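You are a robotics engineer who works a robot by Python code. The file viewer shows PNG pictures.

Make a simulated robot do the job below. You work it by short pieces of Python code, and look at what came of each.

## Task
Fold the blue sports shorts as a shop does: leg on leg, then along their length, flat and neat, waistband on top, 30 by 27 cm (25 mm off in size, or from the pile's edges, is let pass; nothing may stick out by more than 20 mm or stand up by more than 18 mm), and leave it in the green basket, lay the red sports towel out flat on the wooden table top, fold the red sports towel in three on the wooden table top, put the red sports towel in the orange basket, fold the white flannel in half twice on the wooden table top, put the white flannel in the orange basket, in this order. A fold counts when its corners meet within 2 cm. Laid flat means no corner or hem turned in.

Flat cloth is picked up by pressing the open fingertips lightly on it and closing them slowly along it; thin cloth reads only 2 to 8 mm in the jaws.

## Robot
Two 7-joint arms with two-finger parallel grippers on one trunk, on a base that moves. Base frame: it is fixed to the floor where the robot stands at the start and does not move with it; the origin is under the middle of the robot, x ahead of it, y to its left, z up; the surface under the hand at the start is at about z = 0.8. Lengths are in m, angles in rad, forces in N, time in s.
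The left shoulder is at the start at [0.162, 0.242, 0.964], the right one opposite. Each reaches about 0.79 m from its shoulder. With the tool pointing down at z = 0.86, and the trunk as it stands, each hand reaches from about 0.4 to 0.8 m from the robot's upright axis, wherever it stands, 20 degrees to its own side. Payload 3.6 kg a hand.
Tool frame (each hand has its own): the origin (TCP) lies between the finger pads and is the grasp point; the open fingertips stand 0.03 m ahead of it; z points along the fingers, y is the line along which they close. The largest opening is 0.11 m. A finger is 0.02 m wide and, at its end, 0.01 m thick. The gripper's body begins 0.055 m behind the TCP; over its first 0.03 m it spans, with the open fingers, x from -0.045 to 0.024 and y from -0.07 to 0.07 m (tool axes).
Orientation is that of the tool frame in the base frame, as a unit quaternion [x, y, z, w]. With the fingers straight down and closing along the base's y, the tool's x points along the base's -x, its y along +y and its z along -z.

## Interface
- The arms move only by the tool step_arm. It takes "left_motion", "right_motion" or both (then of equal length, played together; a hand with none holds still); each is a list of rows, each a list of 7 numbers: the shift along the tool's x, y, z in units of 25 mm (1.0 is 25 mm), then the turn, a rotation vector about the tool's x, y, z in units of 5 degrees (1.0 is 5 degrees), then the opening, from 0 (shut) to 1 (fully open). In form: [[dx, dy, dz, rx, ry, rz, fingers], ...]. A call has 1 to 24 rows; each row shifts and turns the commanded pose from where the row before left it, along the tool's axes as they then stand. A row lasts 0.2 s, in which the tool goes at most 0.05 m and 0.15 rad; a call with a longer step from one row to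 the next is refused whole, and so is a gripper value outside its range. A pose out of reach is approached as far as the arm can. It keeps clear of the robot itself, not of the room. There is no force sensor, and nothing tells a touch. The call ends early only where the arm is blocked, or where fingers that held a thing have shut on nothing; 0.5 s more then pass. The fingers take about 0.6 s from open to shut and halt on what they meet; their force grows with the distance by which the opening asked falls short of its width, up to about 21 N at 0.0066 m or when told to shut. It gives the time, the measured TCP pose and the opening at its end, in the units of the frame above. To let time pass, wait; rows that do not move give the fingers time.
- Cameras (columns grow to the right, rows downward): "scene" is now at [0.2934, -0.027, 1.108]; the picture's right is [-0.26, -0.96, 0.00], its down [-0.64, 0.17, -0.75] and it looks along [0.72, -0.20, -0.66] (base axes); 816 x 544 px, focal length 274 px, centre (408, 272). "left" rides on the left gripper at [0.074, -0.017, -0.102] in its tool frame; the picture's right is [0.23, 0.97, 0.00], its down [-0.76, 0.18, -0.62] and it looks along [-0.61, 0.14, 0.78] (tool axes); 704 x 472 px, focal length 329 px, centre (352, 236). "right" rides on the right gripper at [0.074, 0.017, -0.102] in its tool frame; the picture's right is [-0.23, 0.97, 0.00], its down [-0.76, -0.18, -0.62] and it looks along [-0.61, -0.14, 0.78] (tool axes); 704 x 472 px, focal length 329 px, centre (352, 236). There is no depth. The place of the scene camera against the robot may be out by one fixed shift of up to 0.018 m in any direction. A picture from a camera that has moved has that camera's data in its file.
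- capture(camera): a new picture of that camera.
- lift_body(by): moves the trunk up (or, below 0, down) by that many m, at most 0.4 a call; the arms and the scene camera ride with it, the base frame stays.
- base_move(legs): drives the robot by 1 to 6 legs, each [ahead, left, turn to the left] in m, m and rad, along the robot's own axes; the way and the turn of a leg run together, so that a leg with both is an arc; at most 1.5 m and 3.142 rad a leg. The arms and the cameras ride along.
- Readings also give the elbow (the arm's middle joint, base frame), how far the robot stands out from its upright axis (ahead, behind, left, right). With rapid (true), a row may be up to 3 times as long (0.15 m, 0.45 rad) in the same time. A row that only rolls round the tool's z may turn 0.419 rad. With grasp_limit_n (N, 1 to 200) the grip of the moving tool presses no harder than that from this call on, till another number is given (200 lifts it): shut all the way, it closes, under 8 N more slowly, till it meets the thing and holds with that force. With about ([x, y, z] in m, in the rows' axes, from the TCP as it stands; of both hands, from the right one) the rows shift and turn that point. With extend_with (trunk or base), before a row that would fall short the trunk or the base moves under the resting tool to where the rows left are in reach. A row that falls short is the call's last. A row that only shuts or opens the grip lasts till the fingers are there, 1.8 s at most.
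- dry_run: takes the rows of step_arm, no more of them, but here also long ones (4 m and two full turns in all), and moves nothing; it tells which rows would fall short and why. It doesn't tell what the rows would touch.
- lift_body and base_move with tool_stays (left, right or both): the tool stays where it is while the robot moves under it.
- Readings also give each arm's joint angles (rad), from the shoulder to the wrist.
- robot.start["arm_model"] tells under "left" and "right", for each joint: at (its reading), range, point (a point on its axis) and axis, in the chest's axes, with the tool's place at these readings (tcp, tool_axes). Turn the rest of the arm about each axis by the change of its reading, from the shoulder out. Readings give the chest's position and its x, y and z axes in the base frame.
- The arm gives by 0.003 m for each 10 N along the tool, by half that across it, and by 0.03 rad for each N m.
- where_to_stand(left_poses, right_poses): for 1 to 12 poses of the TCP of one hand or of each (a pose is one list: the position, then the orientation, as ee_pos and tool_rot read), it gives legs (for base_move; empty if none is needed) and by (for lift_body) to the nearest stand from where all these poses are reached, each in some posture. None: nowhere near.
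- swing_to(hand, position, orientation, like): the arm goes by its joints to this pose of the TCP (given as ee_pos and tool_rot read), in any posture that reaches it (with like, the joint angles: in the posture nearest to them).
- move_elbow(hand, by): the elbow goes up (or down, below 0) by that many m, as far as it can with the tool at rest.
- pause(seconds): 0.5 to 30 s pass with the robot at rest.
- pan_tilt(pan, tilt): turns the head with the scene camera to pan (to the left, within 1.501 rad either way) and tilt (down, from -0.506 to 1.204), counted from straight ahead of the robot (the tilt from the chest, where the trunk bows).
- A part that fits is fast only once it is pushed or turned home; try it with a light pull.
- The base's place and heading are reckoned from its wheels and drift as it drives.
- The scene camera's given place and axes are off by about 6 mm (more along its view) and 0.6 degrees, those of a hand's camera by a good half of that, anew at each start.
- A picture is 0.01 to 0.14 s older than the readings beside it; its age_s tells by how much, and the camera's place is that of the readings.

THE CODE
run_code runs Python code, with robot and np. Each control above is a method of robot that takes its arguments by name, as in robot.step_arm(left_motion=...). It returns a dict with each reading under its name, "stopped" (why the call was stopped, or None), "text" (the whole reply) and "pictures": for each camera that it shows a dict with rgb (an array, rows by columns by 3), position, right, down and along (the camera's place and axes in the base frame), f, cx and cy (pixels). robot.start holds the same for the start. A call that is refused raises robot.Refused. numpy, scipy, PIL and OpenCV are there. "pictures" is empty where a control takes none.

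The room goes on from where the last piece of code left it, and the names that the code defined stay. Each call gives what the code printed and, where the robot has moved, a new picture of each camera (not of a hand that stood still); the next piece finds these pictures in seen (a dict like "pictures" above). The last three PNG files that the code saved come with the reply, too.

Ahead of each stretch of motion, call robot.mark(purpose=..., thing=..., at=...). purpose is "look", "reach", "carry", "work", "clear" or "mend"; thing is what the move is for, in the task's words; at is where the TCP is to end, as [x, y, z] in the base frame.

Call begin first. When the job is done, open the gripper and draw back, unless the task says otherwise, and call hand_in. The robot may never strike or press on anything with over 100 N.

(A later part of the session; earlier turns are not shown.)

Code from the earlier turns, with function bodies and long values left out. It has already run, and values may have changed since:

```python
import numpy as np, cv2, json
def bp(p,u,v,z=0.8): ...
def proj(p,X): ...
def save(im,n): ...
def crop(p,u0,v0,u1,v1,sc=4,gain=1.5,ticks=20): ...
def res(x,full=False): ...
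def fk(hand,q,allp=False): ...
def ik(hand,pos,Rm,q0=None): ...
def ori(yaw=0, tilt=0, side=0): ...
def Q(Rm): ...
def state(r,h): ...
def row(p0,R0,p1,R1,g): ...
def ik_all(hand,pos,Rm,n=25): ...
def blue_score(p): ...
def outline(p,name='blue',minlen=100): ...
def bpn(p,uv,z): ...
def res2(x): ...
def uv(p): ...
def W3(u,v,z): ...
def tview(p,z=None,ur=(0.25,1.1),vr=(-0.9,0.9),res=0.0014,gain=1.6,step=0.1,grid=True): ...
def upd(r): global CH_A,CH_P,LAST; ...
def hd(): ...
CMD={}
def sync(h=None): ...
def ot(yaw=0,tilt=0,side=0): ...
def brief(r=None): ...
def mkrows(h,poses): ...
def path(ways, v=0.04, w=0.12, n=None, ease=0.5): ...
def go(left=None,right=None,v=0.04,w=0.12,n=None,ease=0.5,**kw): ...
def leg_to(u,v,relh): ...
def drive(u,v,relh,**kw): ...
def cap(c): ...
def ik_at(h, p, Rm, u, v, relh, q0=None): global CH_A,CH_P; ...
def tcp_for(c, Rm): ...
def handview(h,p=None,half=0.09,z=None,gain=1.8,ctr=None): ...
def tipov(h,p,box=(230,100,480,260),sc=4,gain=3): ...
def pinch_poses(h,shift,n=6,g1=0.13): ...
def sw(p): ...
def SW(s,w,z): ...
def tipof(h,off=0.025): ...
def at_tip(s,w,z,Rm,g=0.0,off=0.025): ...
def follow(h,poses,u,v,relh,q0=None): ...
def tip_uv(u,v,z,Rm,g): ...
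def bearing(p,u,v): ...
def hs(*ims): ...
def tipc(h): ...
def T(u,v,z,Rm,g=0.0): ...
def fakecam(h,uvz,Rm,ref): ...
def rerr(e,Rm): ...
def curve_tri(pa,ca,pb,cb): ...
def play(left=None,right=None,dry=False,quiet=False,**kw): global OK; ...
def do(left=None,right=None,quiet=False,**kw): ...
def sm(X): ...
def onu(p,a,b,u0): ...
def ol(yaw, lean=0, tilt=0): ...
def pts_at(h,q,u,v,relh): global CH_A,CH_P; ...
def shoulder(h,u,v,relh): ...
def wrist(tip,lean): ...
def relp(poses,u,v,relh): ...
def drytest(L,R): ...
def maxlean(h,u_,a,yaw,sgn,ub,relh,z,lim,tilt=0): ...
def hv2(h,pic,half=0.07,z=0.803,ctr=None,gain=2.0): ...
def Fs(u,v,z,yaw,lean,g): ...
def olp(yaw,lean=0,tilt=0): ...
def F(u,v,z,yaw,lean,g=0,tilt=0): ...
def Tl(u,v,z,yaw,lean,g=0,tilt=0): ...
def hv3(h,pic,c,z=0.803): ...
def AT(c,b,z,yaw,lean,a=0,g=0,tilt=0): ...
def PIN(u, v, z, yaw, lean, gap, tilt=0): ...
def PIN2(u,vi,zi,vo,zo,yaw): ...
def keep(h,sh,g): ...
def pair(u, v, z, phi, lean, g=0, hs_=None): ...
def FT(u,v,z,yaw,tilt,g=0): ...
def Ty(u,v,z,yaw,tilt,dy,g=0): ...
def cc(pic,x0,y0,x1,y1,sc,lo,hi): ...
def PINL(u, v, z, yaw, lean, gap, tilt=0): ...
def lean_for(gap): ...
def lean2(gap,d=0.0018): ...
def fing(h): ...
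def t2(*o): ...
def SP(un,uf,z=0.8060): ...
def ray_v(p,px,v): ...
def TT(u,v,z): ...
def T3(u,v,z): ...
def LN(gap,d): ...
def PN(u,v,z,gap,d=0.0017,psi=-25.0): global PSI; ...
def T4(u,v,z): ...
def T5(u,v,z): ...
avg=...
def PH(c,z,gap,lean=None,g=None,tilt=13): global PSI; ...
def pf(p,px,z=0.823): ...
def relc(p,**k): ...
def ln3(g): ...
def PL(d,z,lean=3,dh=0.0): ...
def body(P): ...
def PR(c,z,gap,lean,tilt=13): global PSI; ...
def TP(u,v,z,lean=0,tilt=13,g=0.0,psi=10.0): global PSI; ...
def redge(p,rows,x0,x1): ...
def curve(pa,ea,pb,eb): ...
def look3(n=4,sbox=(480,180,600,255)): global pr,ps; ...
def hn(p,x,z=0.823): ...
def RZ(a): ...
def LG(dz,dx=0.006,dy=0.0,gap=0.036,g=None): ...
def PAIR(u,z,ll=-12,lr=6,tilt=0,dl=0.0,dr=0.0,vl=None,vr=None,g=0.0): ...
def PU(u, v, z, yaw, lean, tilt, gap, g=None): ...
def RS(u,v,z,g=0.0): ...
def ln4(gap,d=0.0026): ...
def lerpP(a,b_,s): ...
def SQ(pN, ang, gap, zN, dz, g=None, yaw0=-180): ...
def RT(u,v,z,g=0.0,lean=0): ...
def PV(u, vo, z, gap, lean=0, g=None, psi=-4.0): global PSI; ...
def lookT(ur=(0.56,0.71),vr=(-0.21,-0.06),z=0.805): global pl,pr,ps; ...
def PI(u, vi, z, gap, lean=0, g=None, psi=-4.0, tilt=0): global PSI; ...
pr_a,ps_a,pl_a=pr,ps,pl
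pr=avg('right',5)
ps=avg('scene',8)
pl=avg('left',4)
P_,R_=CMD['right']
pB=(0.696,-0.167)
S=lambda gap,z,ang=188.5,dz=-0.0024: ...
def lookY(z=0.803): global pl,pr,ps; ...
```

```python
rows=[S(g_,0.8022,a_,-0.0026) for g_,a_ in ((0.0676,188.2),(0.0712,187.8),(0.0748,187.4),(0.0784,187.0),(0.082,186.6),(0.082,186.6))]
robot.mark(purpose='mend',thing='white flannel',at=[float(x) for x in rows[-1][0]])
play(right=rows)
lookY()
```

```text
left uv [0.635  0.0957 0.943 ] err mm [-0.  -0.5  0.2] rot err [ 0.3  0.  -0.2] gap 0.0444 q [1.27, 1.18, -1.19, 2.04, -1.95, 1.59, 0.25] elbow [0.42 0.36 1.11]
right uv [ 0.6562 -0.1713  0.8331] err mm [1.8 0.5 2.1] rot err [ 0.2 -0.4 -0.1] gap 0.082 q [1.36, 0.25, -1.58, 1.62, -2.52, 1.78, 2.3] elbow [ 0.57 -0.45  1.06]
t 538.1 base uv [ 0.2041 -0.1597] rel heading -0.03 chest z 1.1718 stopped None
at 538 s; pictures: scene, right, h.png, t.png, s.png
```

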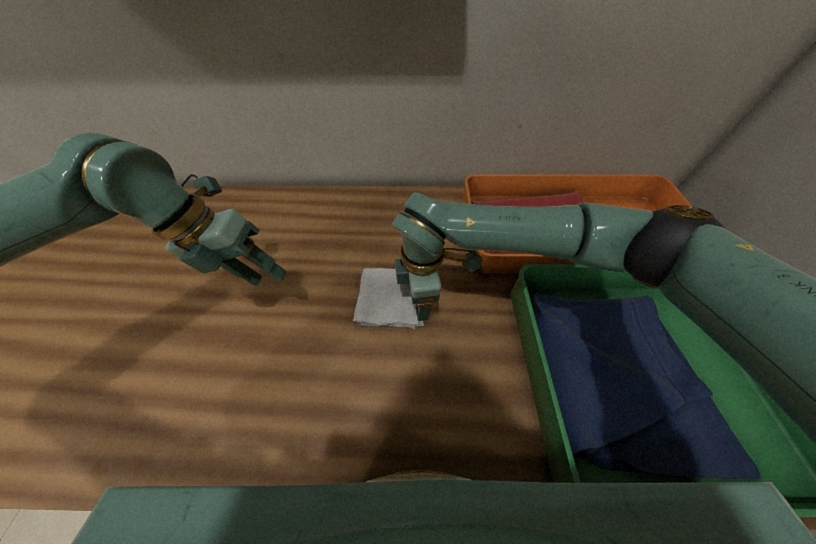

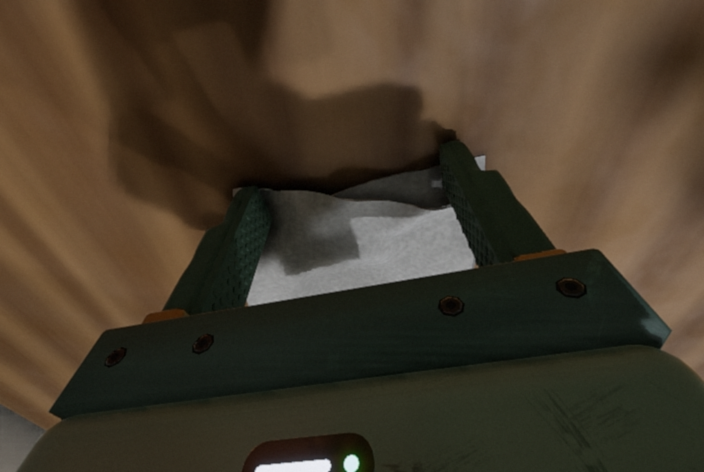

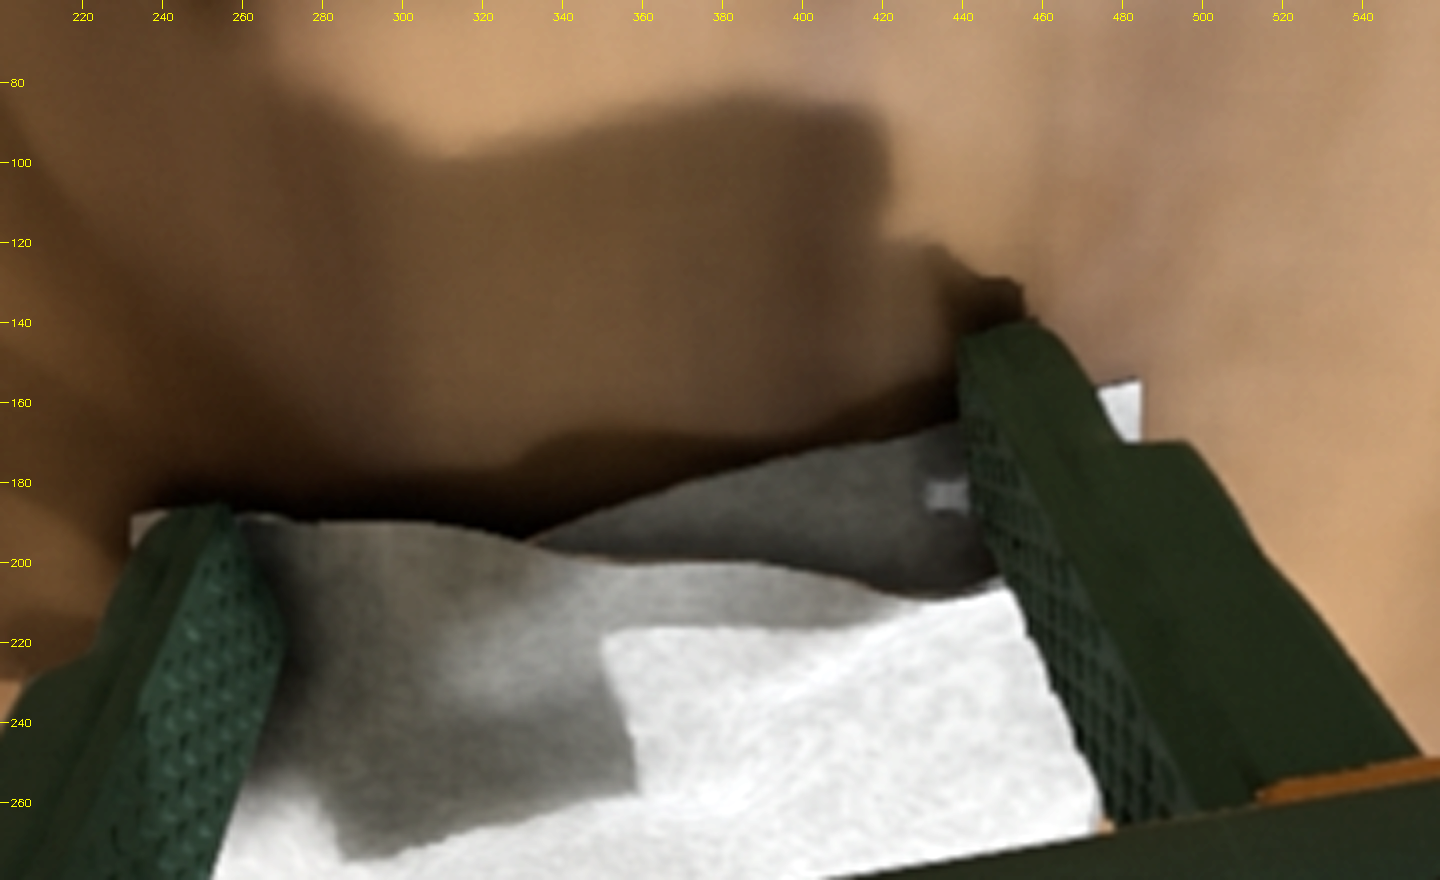

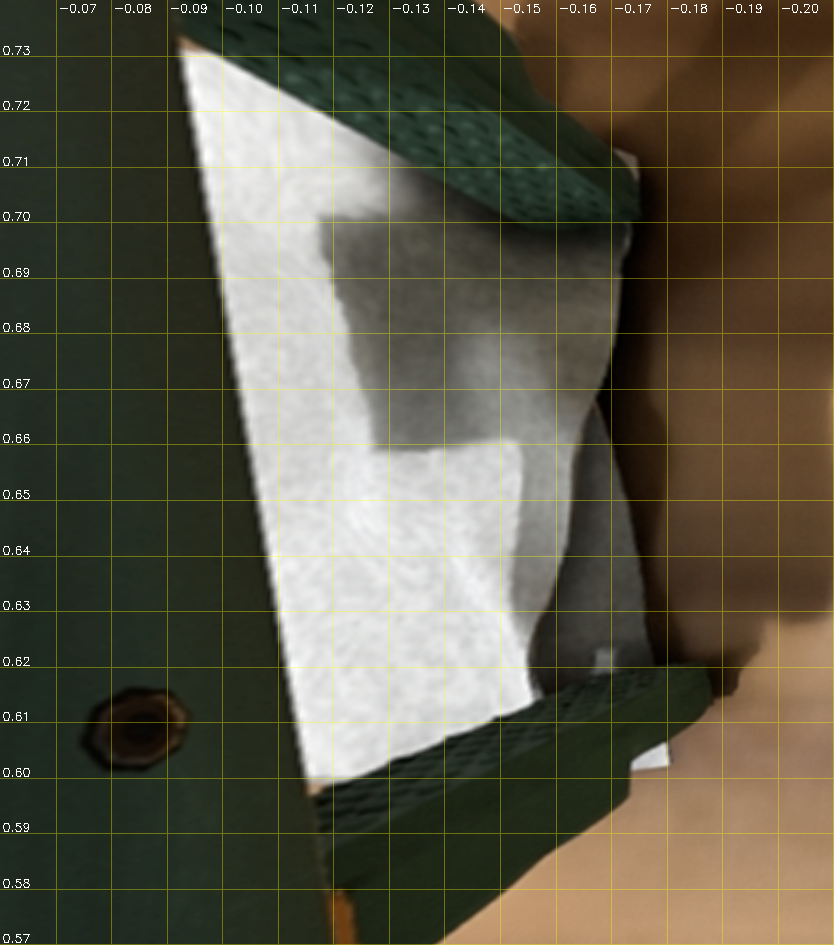

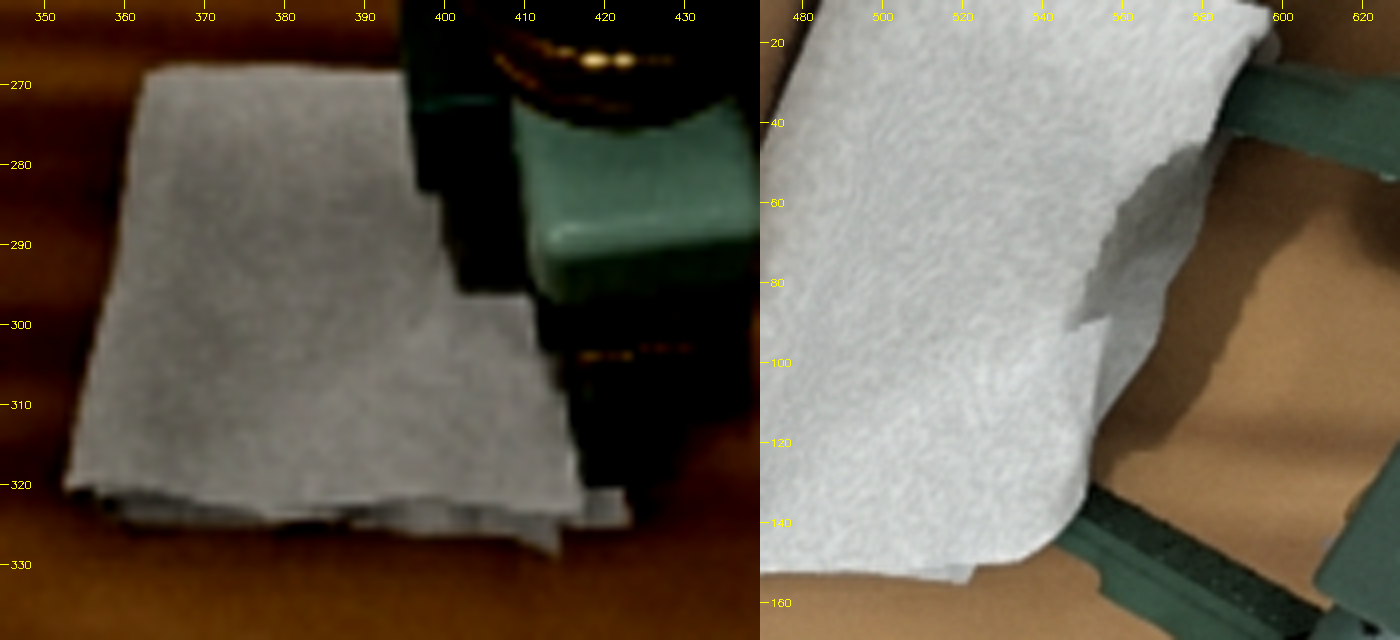

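```python
rows=[S(0.0856,0.8022,186.2,-0.0026)]*3+[S(0.0856,0.806,186.2,-0.002),S(0.0856,0.815,186.2,-0.001),S(0.0856,0.828,186.2,0),S(0.0856,0.840,186.2,0),S(0.0856,0.845,186.2,0)]
robot.mark(purpose='mend',thing='white flannel',at=[float(x) for x in rows[-1][0]])
play(right=rows)
lookY()
```

```text
left uv [0.6351 0.0959 0.9431] err mm [ 0.1 -0.4  0.3] rot err [ 0.3 -0.1 -0. ] gap 0.0444 q [1.27, 1.18, -1.19, 2.04, -1.95, 1.59, 0.25] elbow [0.42 0.36 1.12]
right uv [ 0.6542 -0.1716  0.8754] err mm [0.8 0.1 0.4] rot err [ 0.1 -0.2 -0. ] gap 0.086 q [1.44, 0.25, -1.54, 1.66, -2.46, 1.87, 2.28] elbow [ 0.58 -0.45  1.08]
t 540.0 base uv [ 0.2041 -0.1597] rel heading -0.03 chest z 1.1718 stopped None
at 540 s; pictures: scene, right, h.png, t.png, s.png
```

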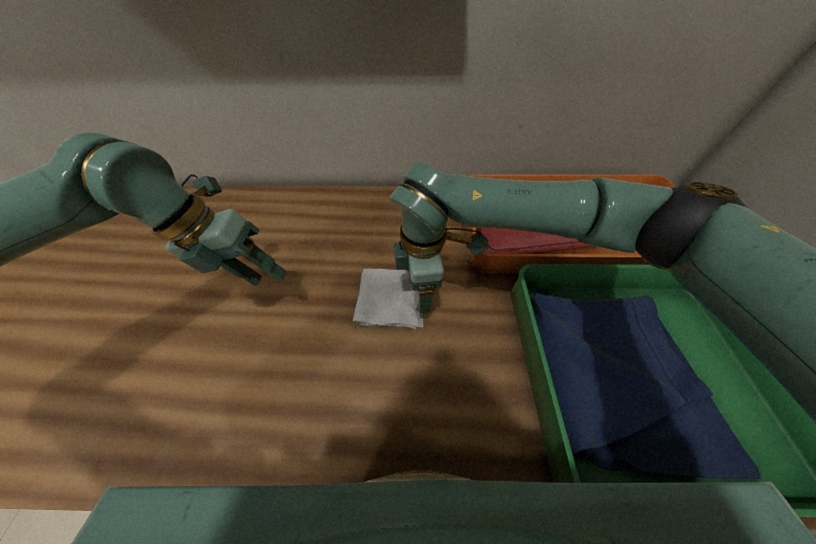

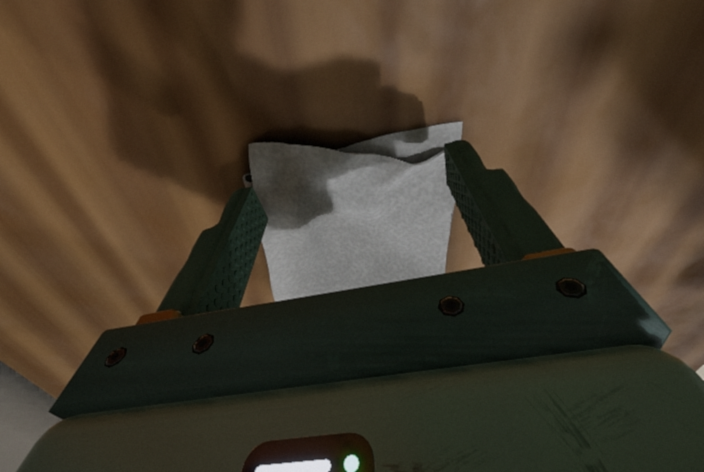

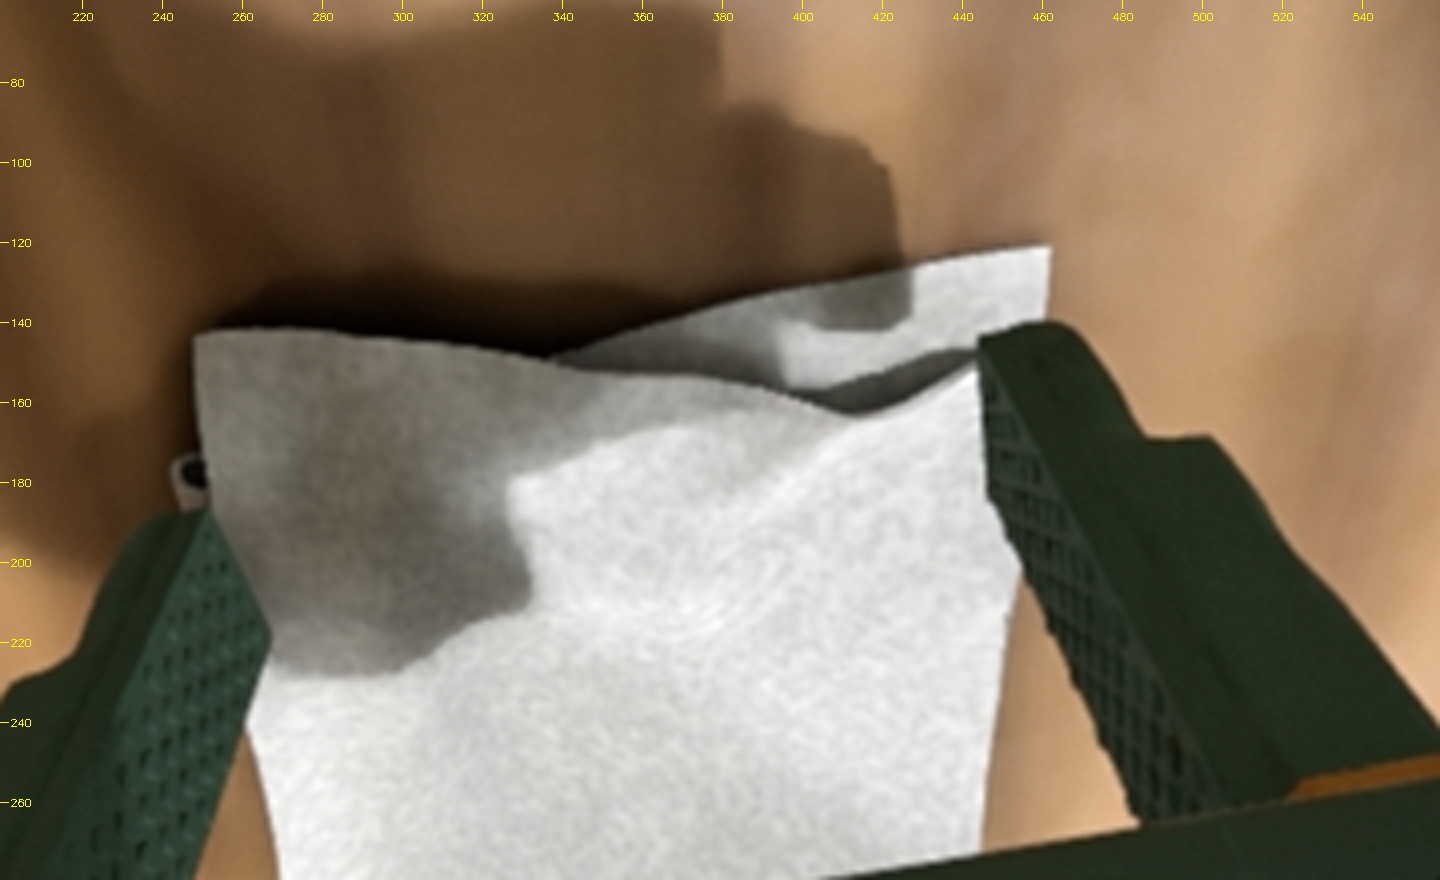

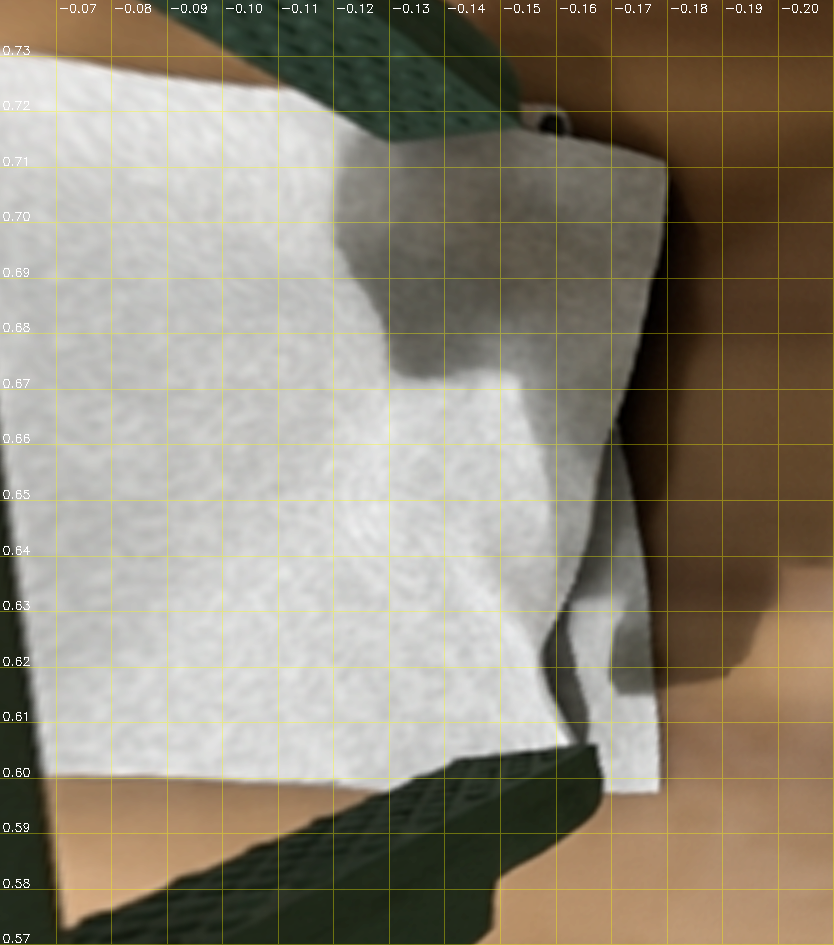

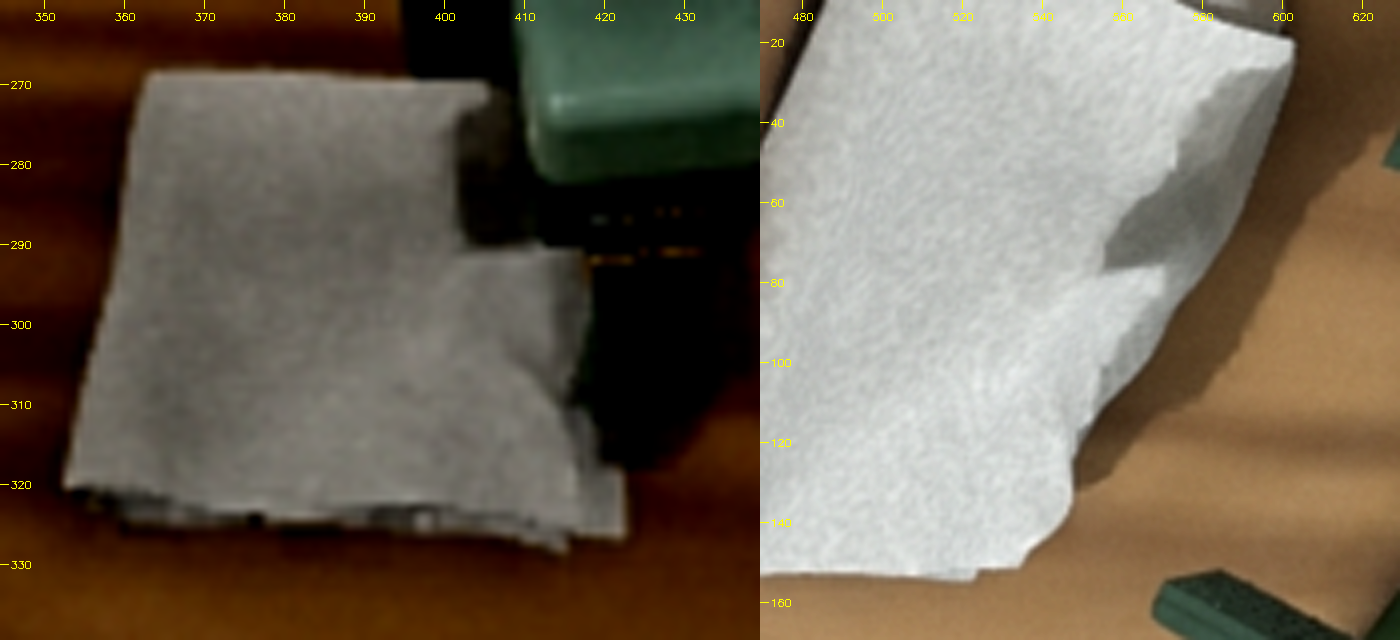

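```python
pr_b,ps_b,pl_b=pr,ps,pl
save(cc(ps,385,300,440,340,20,10,200),'s.png')
save(crop(pl,420,0,640,170,sc=6,gain=1.3),'l.png')
save(cc(pr,225,120,300,200,10,0,130),'r.png')
print('upper tube',t2((pr,248.5,143),(pl,602.5,20)))
for z in (0.802,):
    print([ (n,uv(bp(ps,x,y,z)).round(4)[:2]) for n,x,y in (('third',422.7,327),('second',415.3,328.5),('top',416.5,325.3))])
```

```text
upper tube (array([ 0.7117, -0.1795,  0.8008]), [array([-0.1, -0. ]), array([-0.,  0.])])
[('third', array([ 0.5907, -0.1745])), ('second', array([ 0.5877, -0.16  ])), ('top', array([ 0.5944, -0.1625]))]
at 540 s; pictures: s.png, l.png, r.png
```

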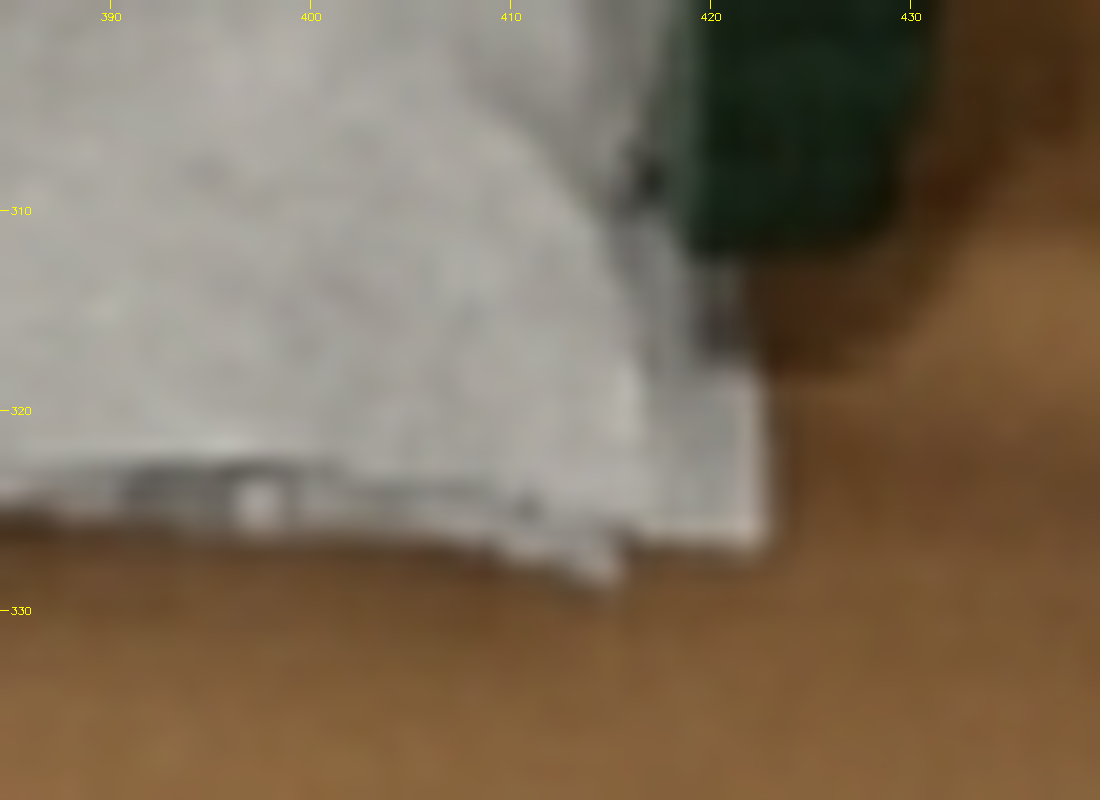

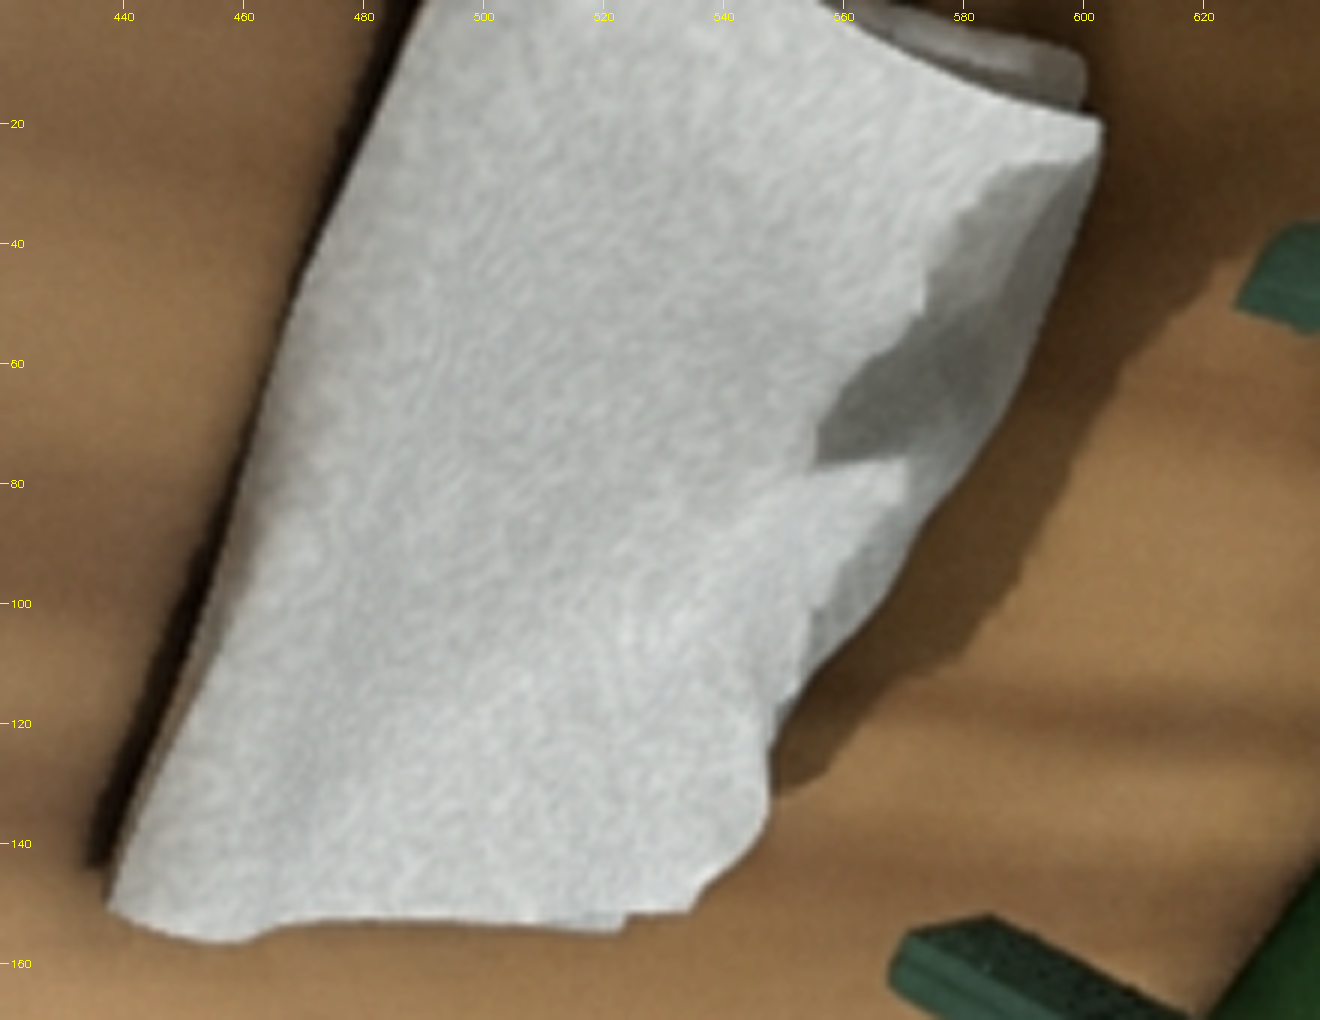

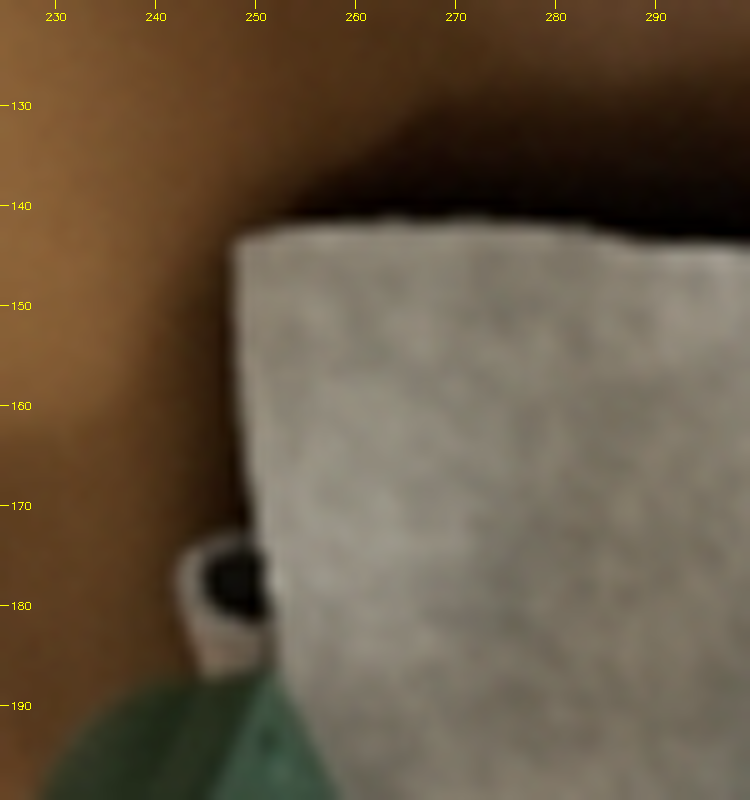

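```python
print('lower tube',t2((pr,242.5,177),(pl,600,11)))
hv=SQ((0.721,-0.148),228,0.032,0.840,0)
robot.mark(purpose='mend',thing='white flannel',at=[float(x) for x in hv[0]])
do(right=[hv],v=0.02,w=0.12)
pr=avg('right',5); ps=avg('scene',8); pl=avg('left',4)
save(crop(pr,200,40,520,280,sc=4,gain=1.8),'h.png')
save(tview(pr,0.804,(0.64,0.76),(-0.21,-0.08),res=0.00015,step=0.01,gain=1.8),'t.png')
```

```text
lower tube (array([ 0.7179, -0.1628,  0.8072]), [array([ 1.7, -0.1]), array([ 1.2, -1.3])])
left uv [0.6351 0.0957 0.9431] err mm [ 0.1 -0.6  0.3] rot err [ 0.2 -0.1 -0. ] gap 0.0444 q [1.27, 1.18, -1.19, 2.04, -1.95, 1.59, 0.25] elbow [0.42 0.36 1.11]
right uv [ 0.7113 -0.1596  0.8708] err mm [1.  0.2 0.8] rot err [-0.1 -0.1  0.1] gap 0.0318 q [1.54, 0.15, -1.65, 1.36, -2.27, 1.72, 1.44] elbow [ 0.59 -0.42  1.11]
t 541.9 base uv [ 0.2041 -0.1597] rel heading -0.03 chest z 1.1718 stopped None
at 542 s; pictures: scene, right, h.png, t.png
```

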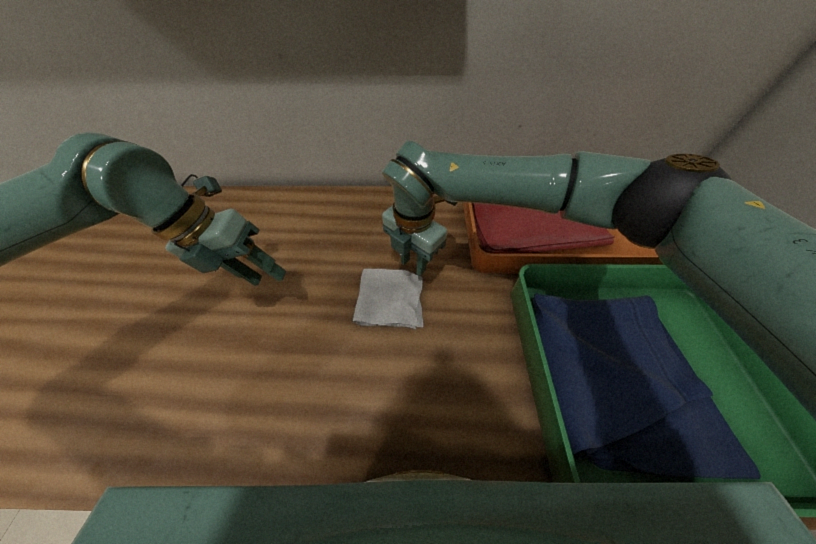

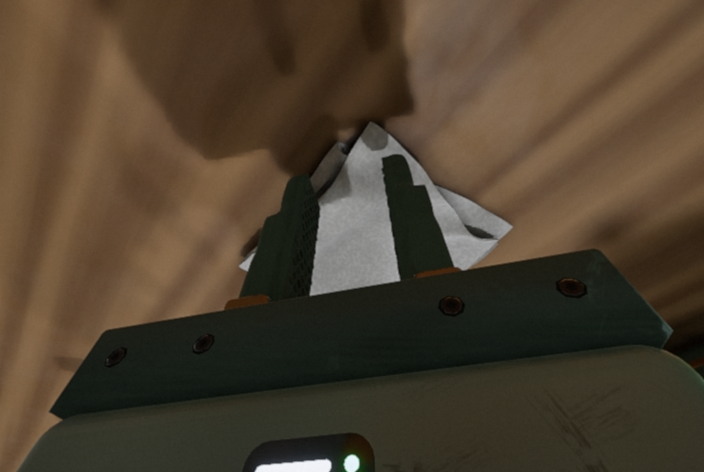

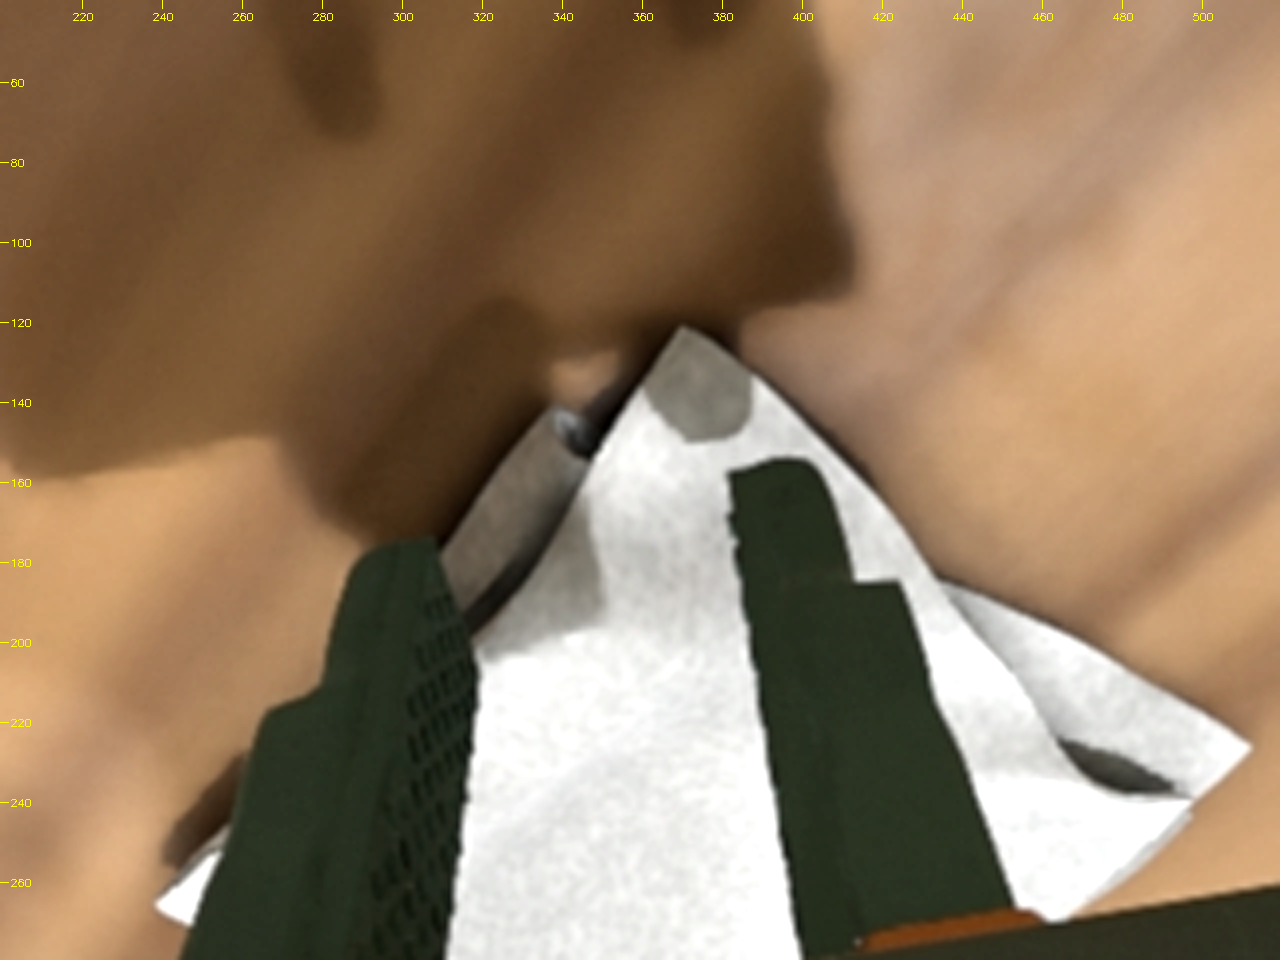

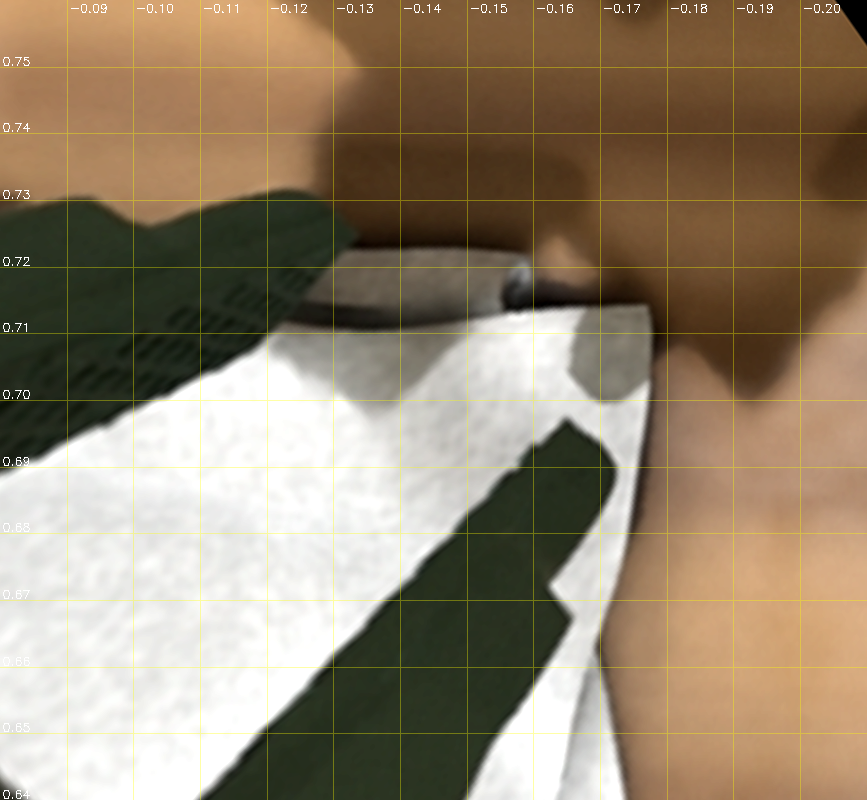

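```python
pB=(0.7205,-0.150)
S=lambda gap,z: SQ(pB,228,gap,z,0)
robot.mark(purpose='mend',thing='white flannel',at=[float(x) for x in S(0.024,0.802)[0]])
do(right=[S(0.032,0.815),S(0.032,0.8018)],v=0.008)
play(right=[S(0.028,0.8018),S(0.024,0.8018),S(0.024,0.8018)])
pr=avg('right',5); ps=avg('scene',8); pl=avg('left',4)
save(crop(pr,200,60,560,300,sc=4,gain=1.8),'h.png')
save(tview(pr,0.804,(0.58,0.76),(-0.21,-0.08),res=0.00018,step=0.01,gain=1.8),'t.png')
save(np.hstack([cc(ps,345,260,440,340,8,60,220),crop(pl,470,0,630,160,sc=4,gain=1.4)]),'s.png')
```

```text
left uv [0.6349 0.0958 0.9432] err mm [-0.1 -0.4  0.4] rot err [ 0.2 -0.1 -0. ] gap 0.0444 q [1.27, 1.18, -1.19, 2.04, -1.95, 1.59, 0.25] elbow [0.42 0.36 1.12]
right uv [ 0.7107 -0.1613  0.8337] err mm [1.  0.6 1.9] rot err [-0.1 -0.1 -0. ] gap 0.0318 q [1.47, 0.13, -1.66, 1.32, -2.3, 1.66, 1.45] elbow [ 0.58 -0.42  1.08]
t 543.4 base uv [ 0.2041 -0.1597] rel heading -0.03 chest z 1.1719 stopped None
left uv [0.6347 0.0956 0.9431] err mm [-0.3 -0.6  0.3] rot err [ 0.2 -0.1 -0. ] gap 0.0444 q [1.27, 1.18, -1.19, 2.04, -1.95, 1.59, 0.25] elbow [0.42 0.36 1.11]
right uv [ 0.7128 -0.1591  0.8335] err mm [ 0.3 -0.2  1.7] rot err [-0.1  0.2  0.1] gap 0.0224 q [1.47, 0.12, -1.66, 1.29, -2.29, 1.66, 1.44] elbow [ 0.58 -0.41  1.09]
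t 544.1 base uv [ 0.2041 -0.1597] rel heading -0.03 chest z 1.1719 stopped None
at 544 s; pictures: scene, right, h.png, t.png, s.png
```

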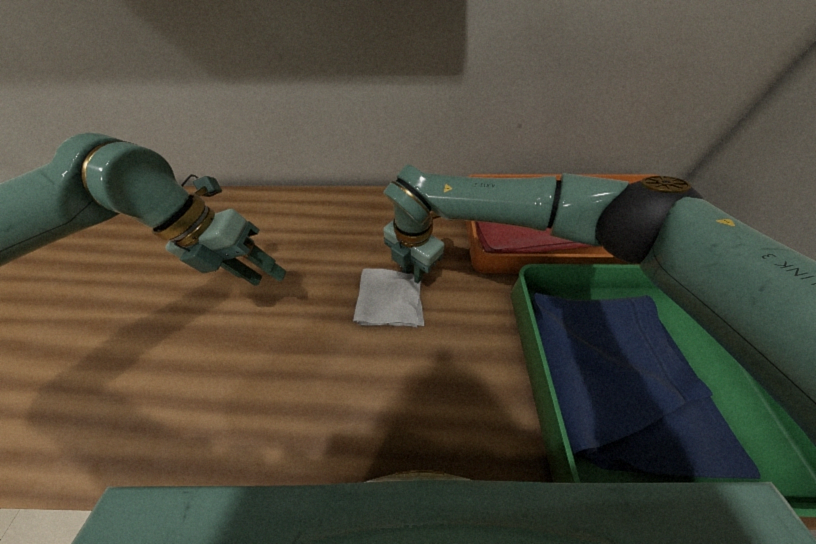

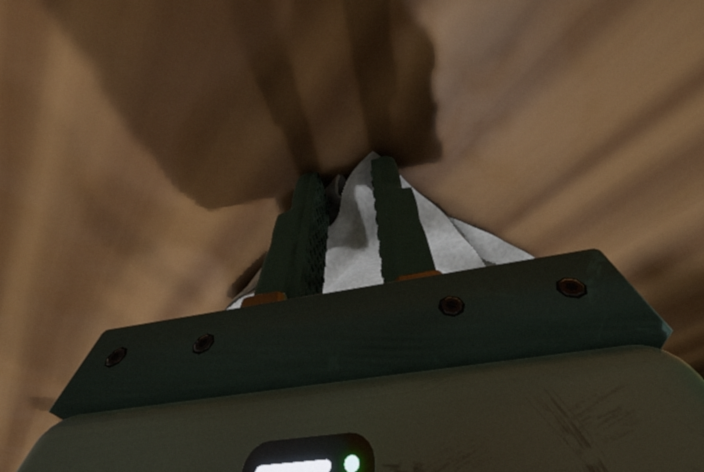

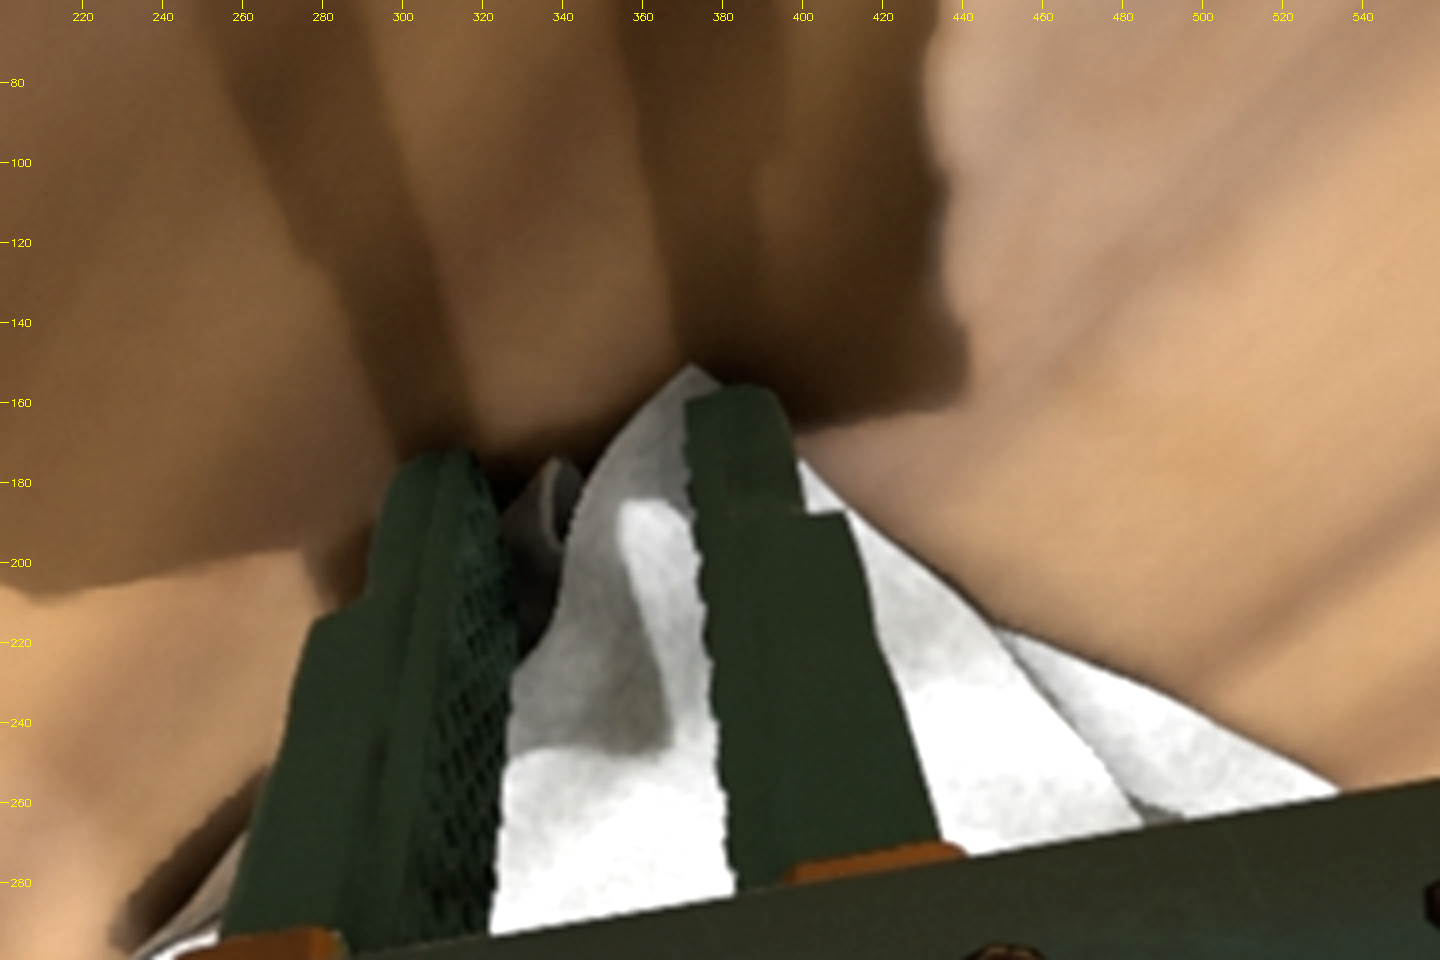

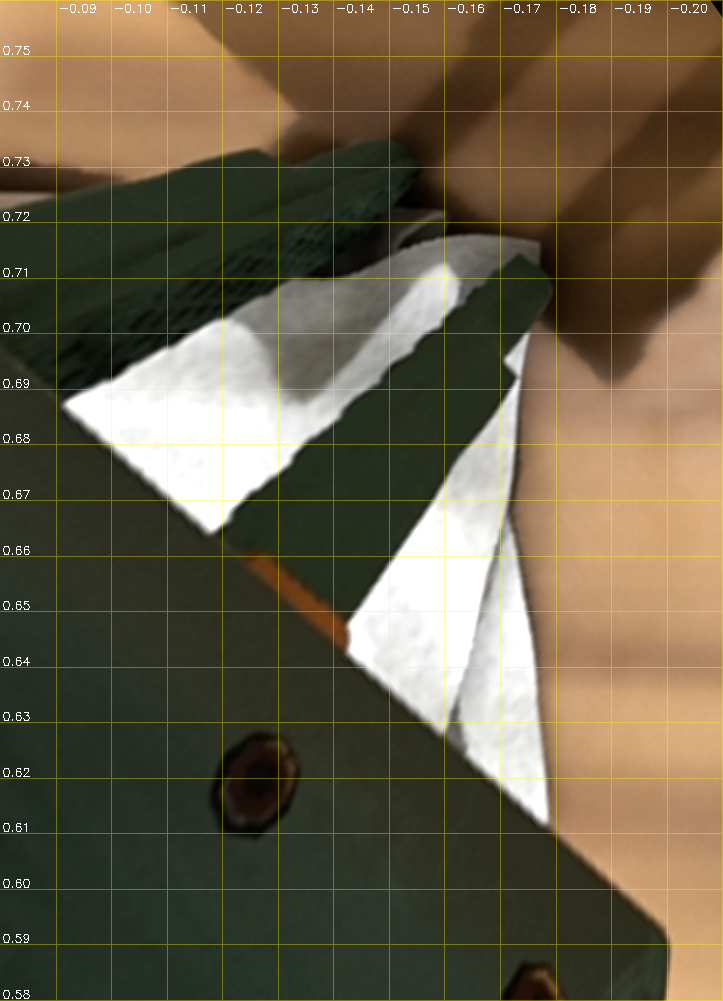

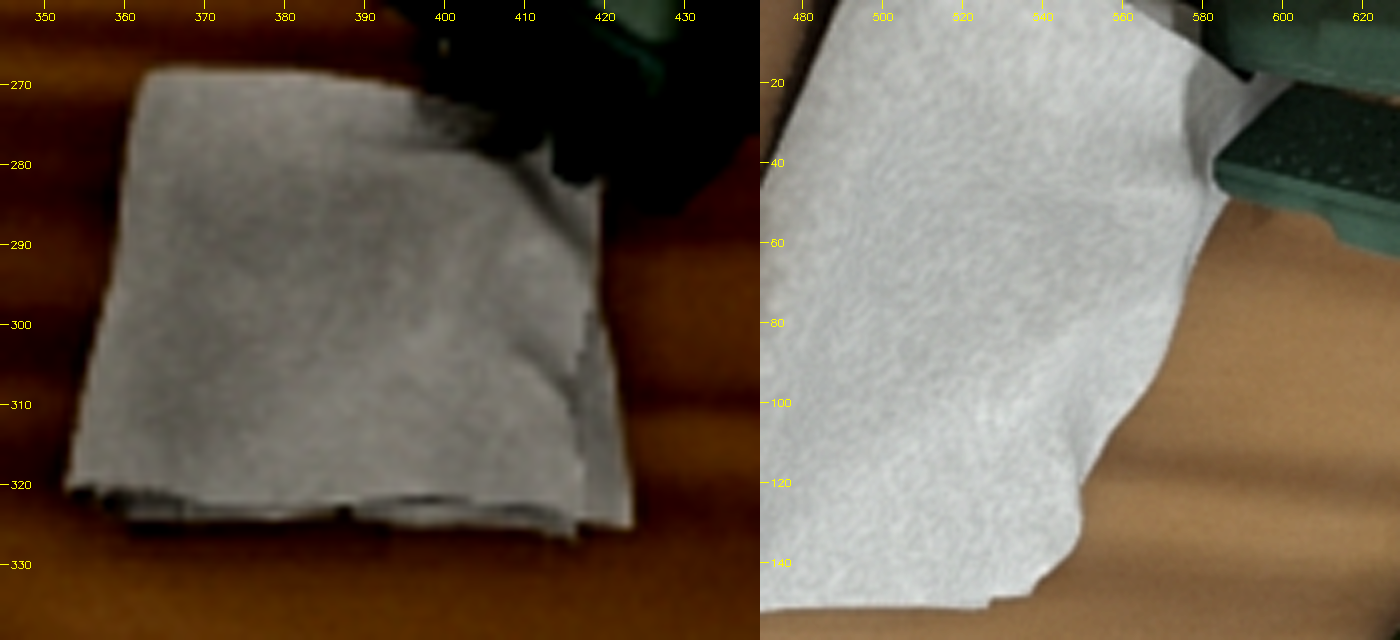

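```python
w1=S(0.024,0.815); w2=S(0.026,0.838); w3=PI(0.690,-0.150,0.856,0.040,6,psi=-12)
robot.mark(purpose='clear',thing='white flannel',at=[float(x) for x in w3[0]])
do(right=[w1,w2,w3],v=0.012,w=0.12)
pr=avg('right',5); ps=avg('scene',8); pl=avg('left',4)
save(crop(pr,120,20,520,290,sc=3.5,gain=1.6),'h.png')
save(tview(pr,0.804,(0.57,0.75),(-0.21,-0.02),res=0.00018,step=0.01,gain=1.5),'t.png')
save(np.hstack([cc(ps,345,260,440,340,8,60,220),crop(pl,470,0,630,160,sc=4,gain=1.4)]),'s.png')
```

```text
left uv [0.635  0.0957 0.9431] err mm [-0.  -0.5  0.3] rot err [ 0.3 -0.1 -0. ] gap 0.0444 q [1.27, 1.18, -1.19, 2.04, -1.95, 1.59, 0.25] elbow [0.42 0.36 1.11]
right uv [ 0.6855 -0.1719  0.8846] err mm [0.3 0.6 0.9] rot err [ 0.  -0.1  0.2] gap 0.04 q [1.57, 0.29, -1.66, 1.6, -2.21, 1.59, 1.07] elbow [ 0.59 -0.46  1.12]
t 546.2 base uv [ 0.2041 -0.1597] rel heading -0.03 chest z 1.1718 stopped None
at 546 s; pictures: scene, right, h.png, t.png, s.png
```

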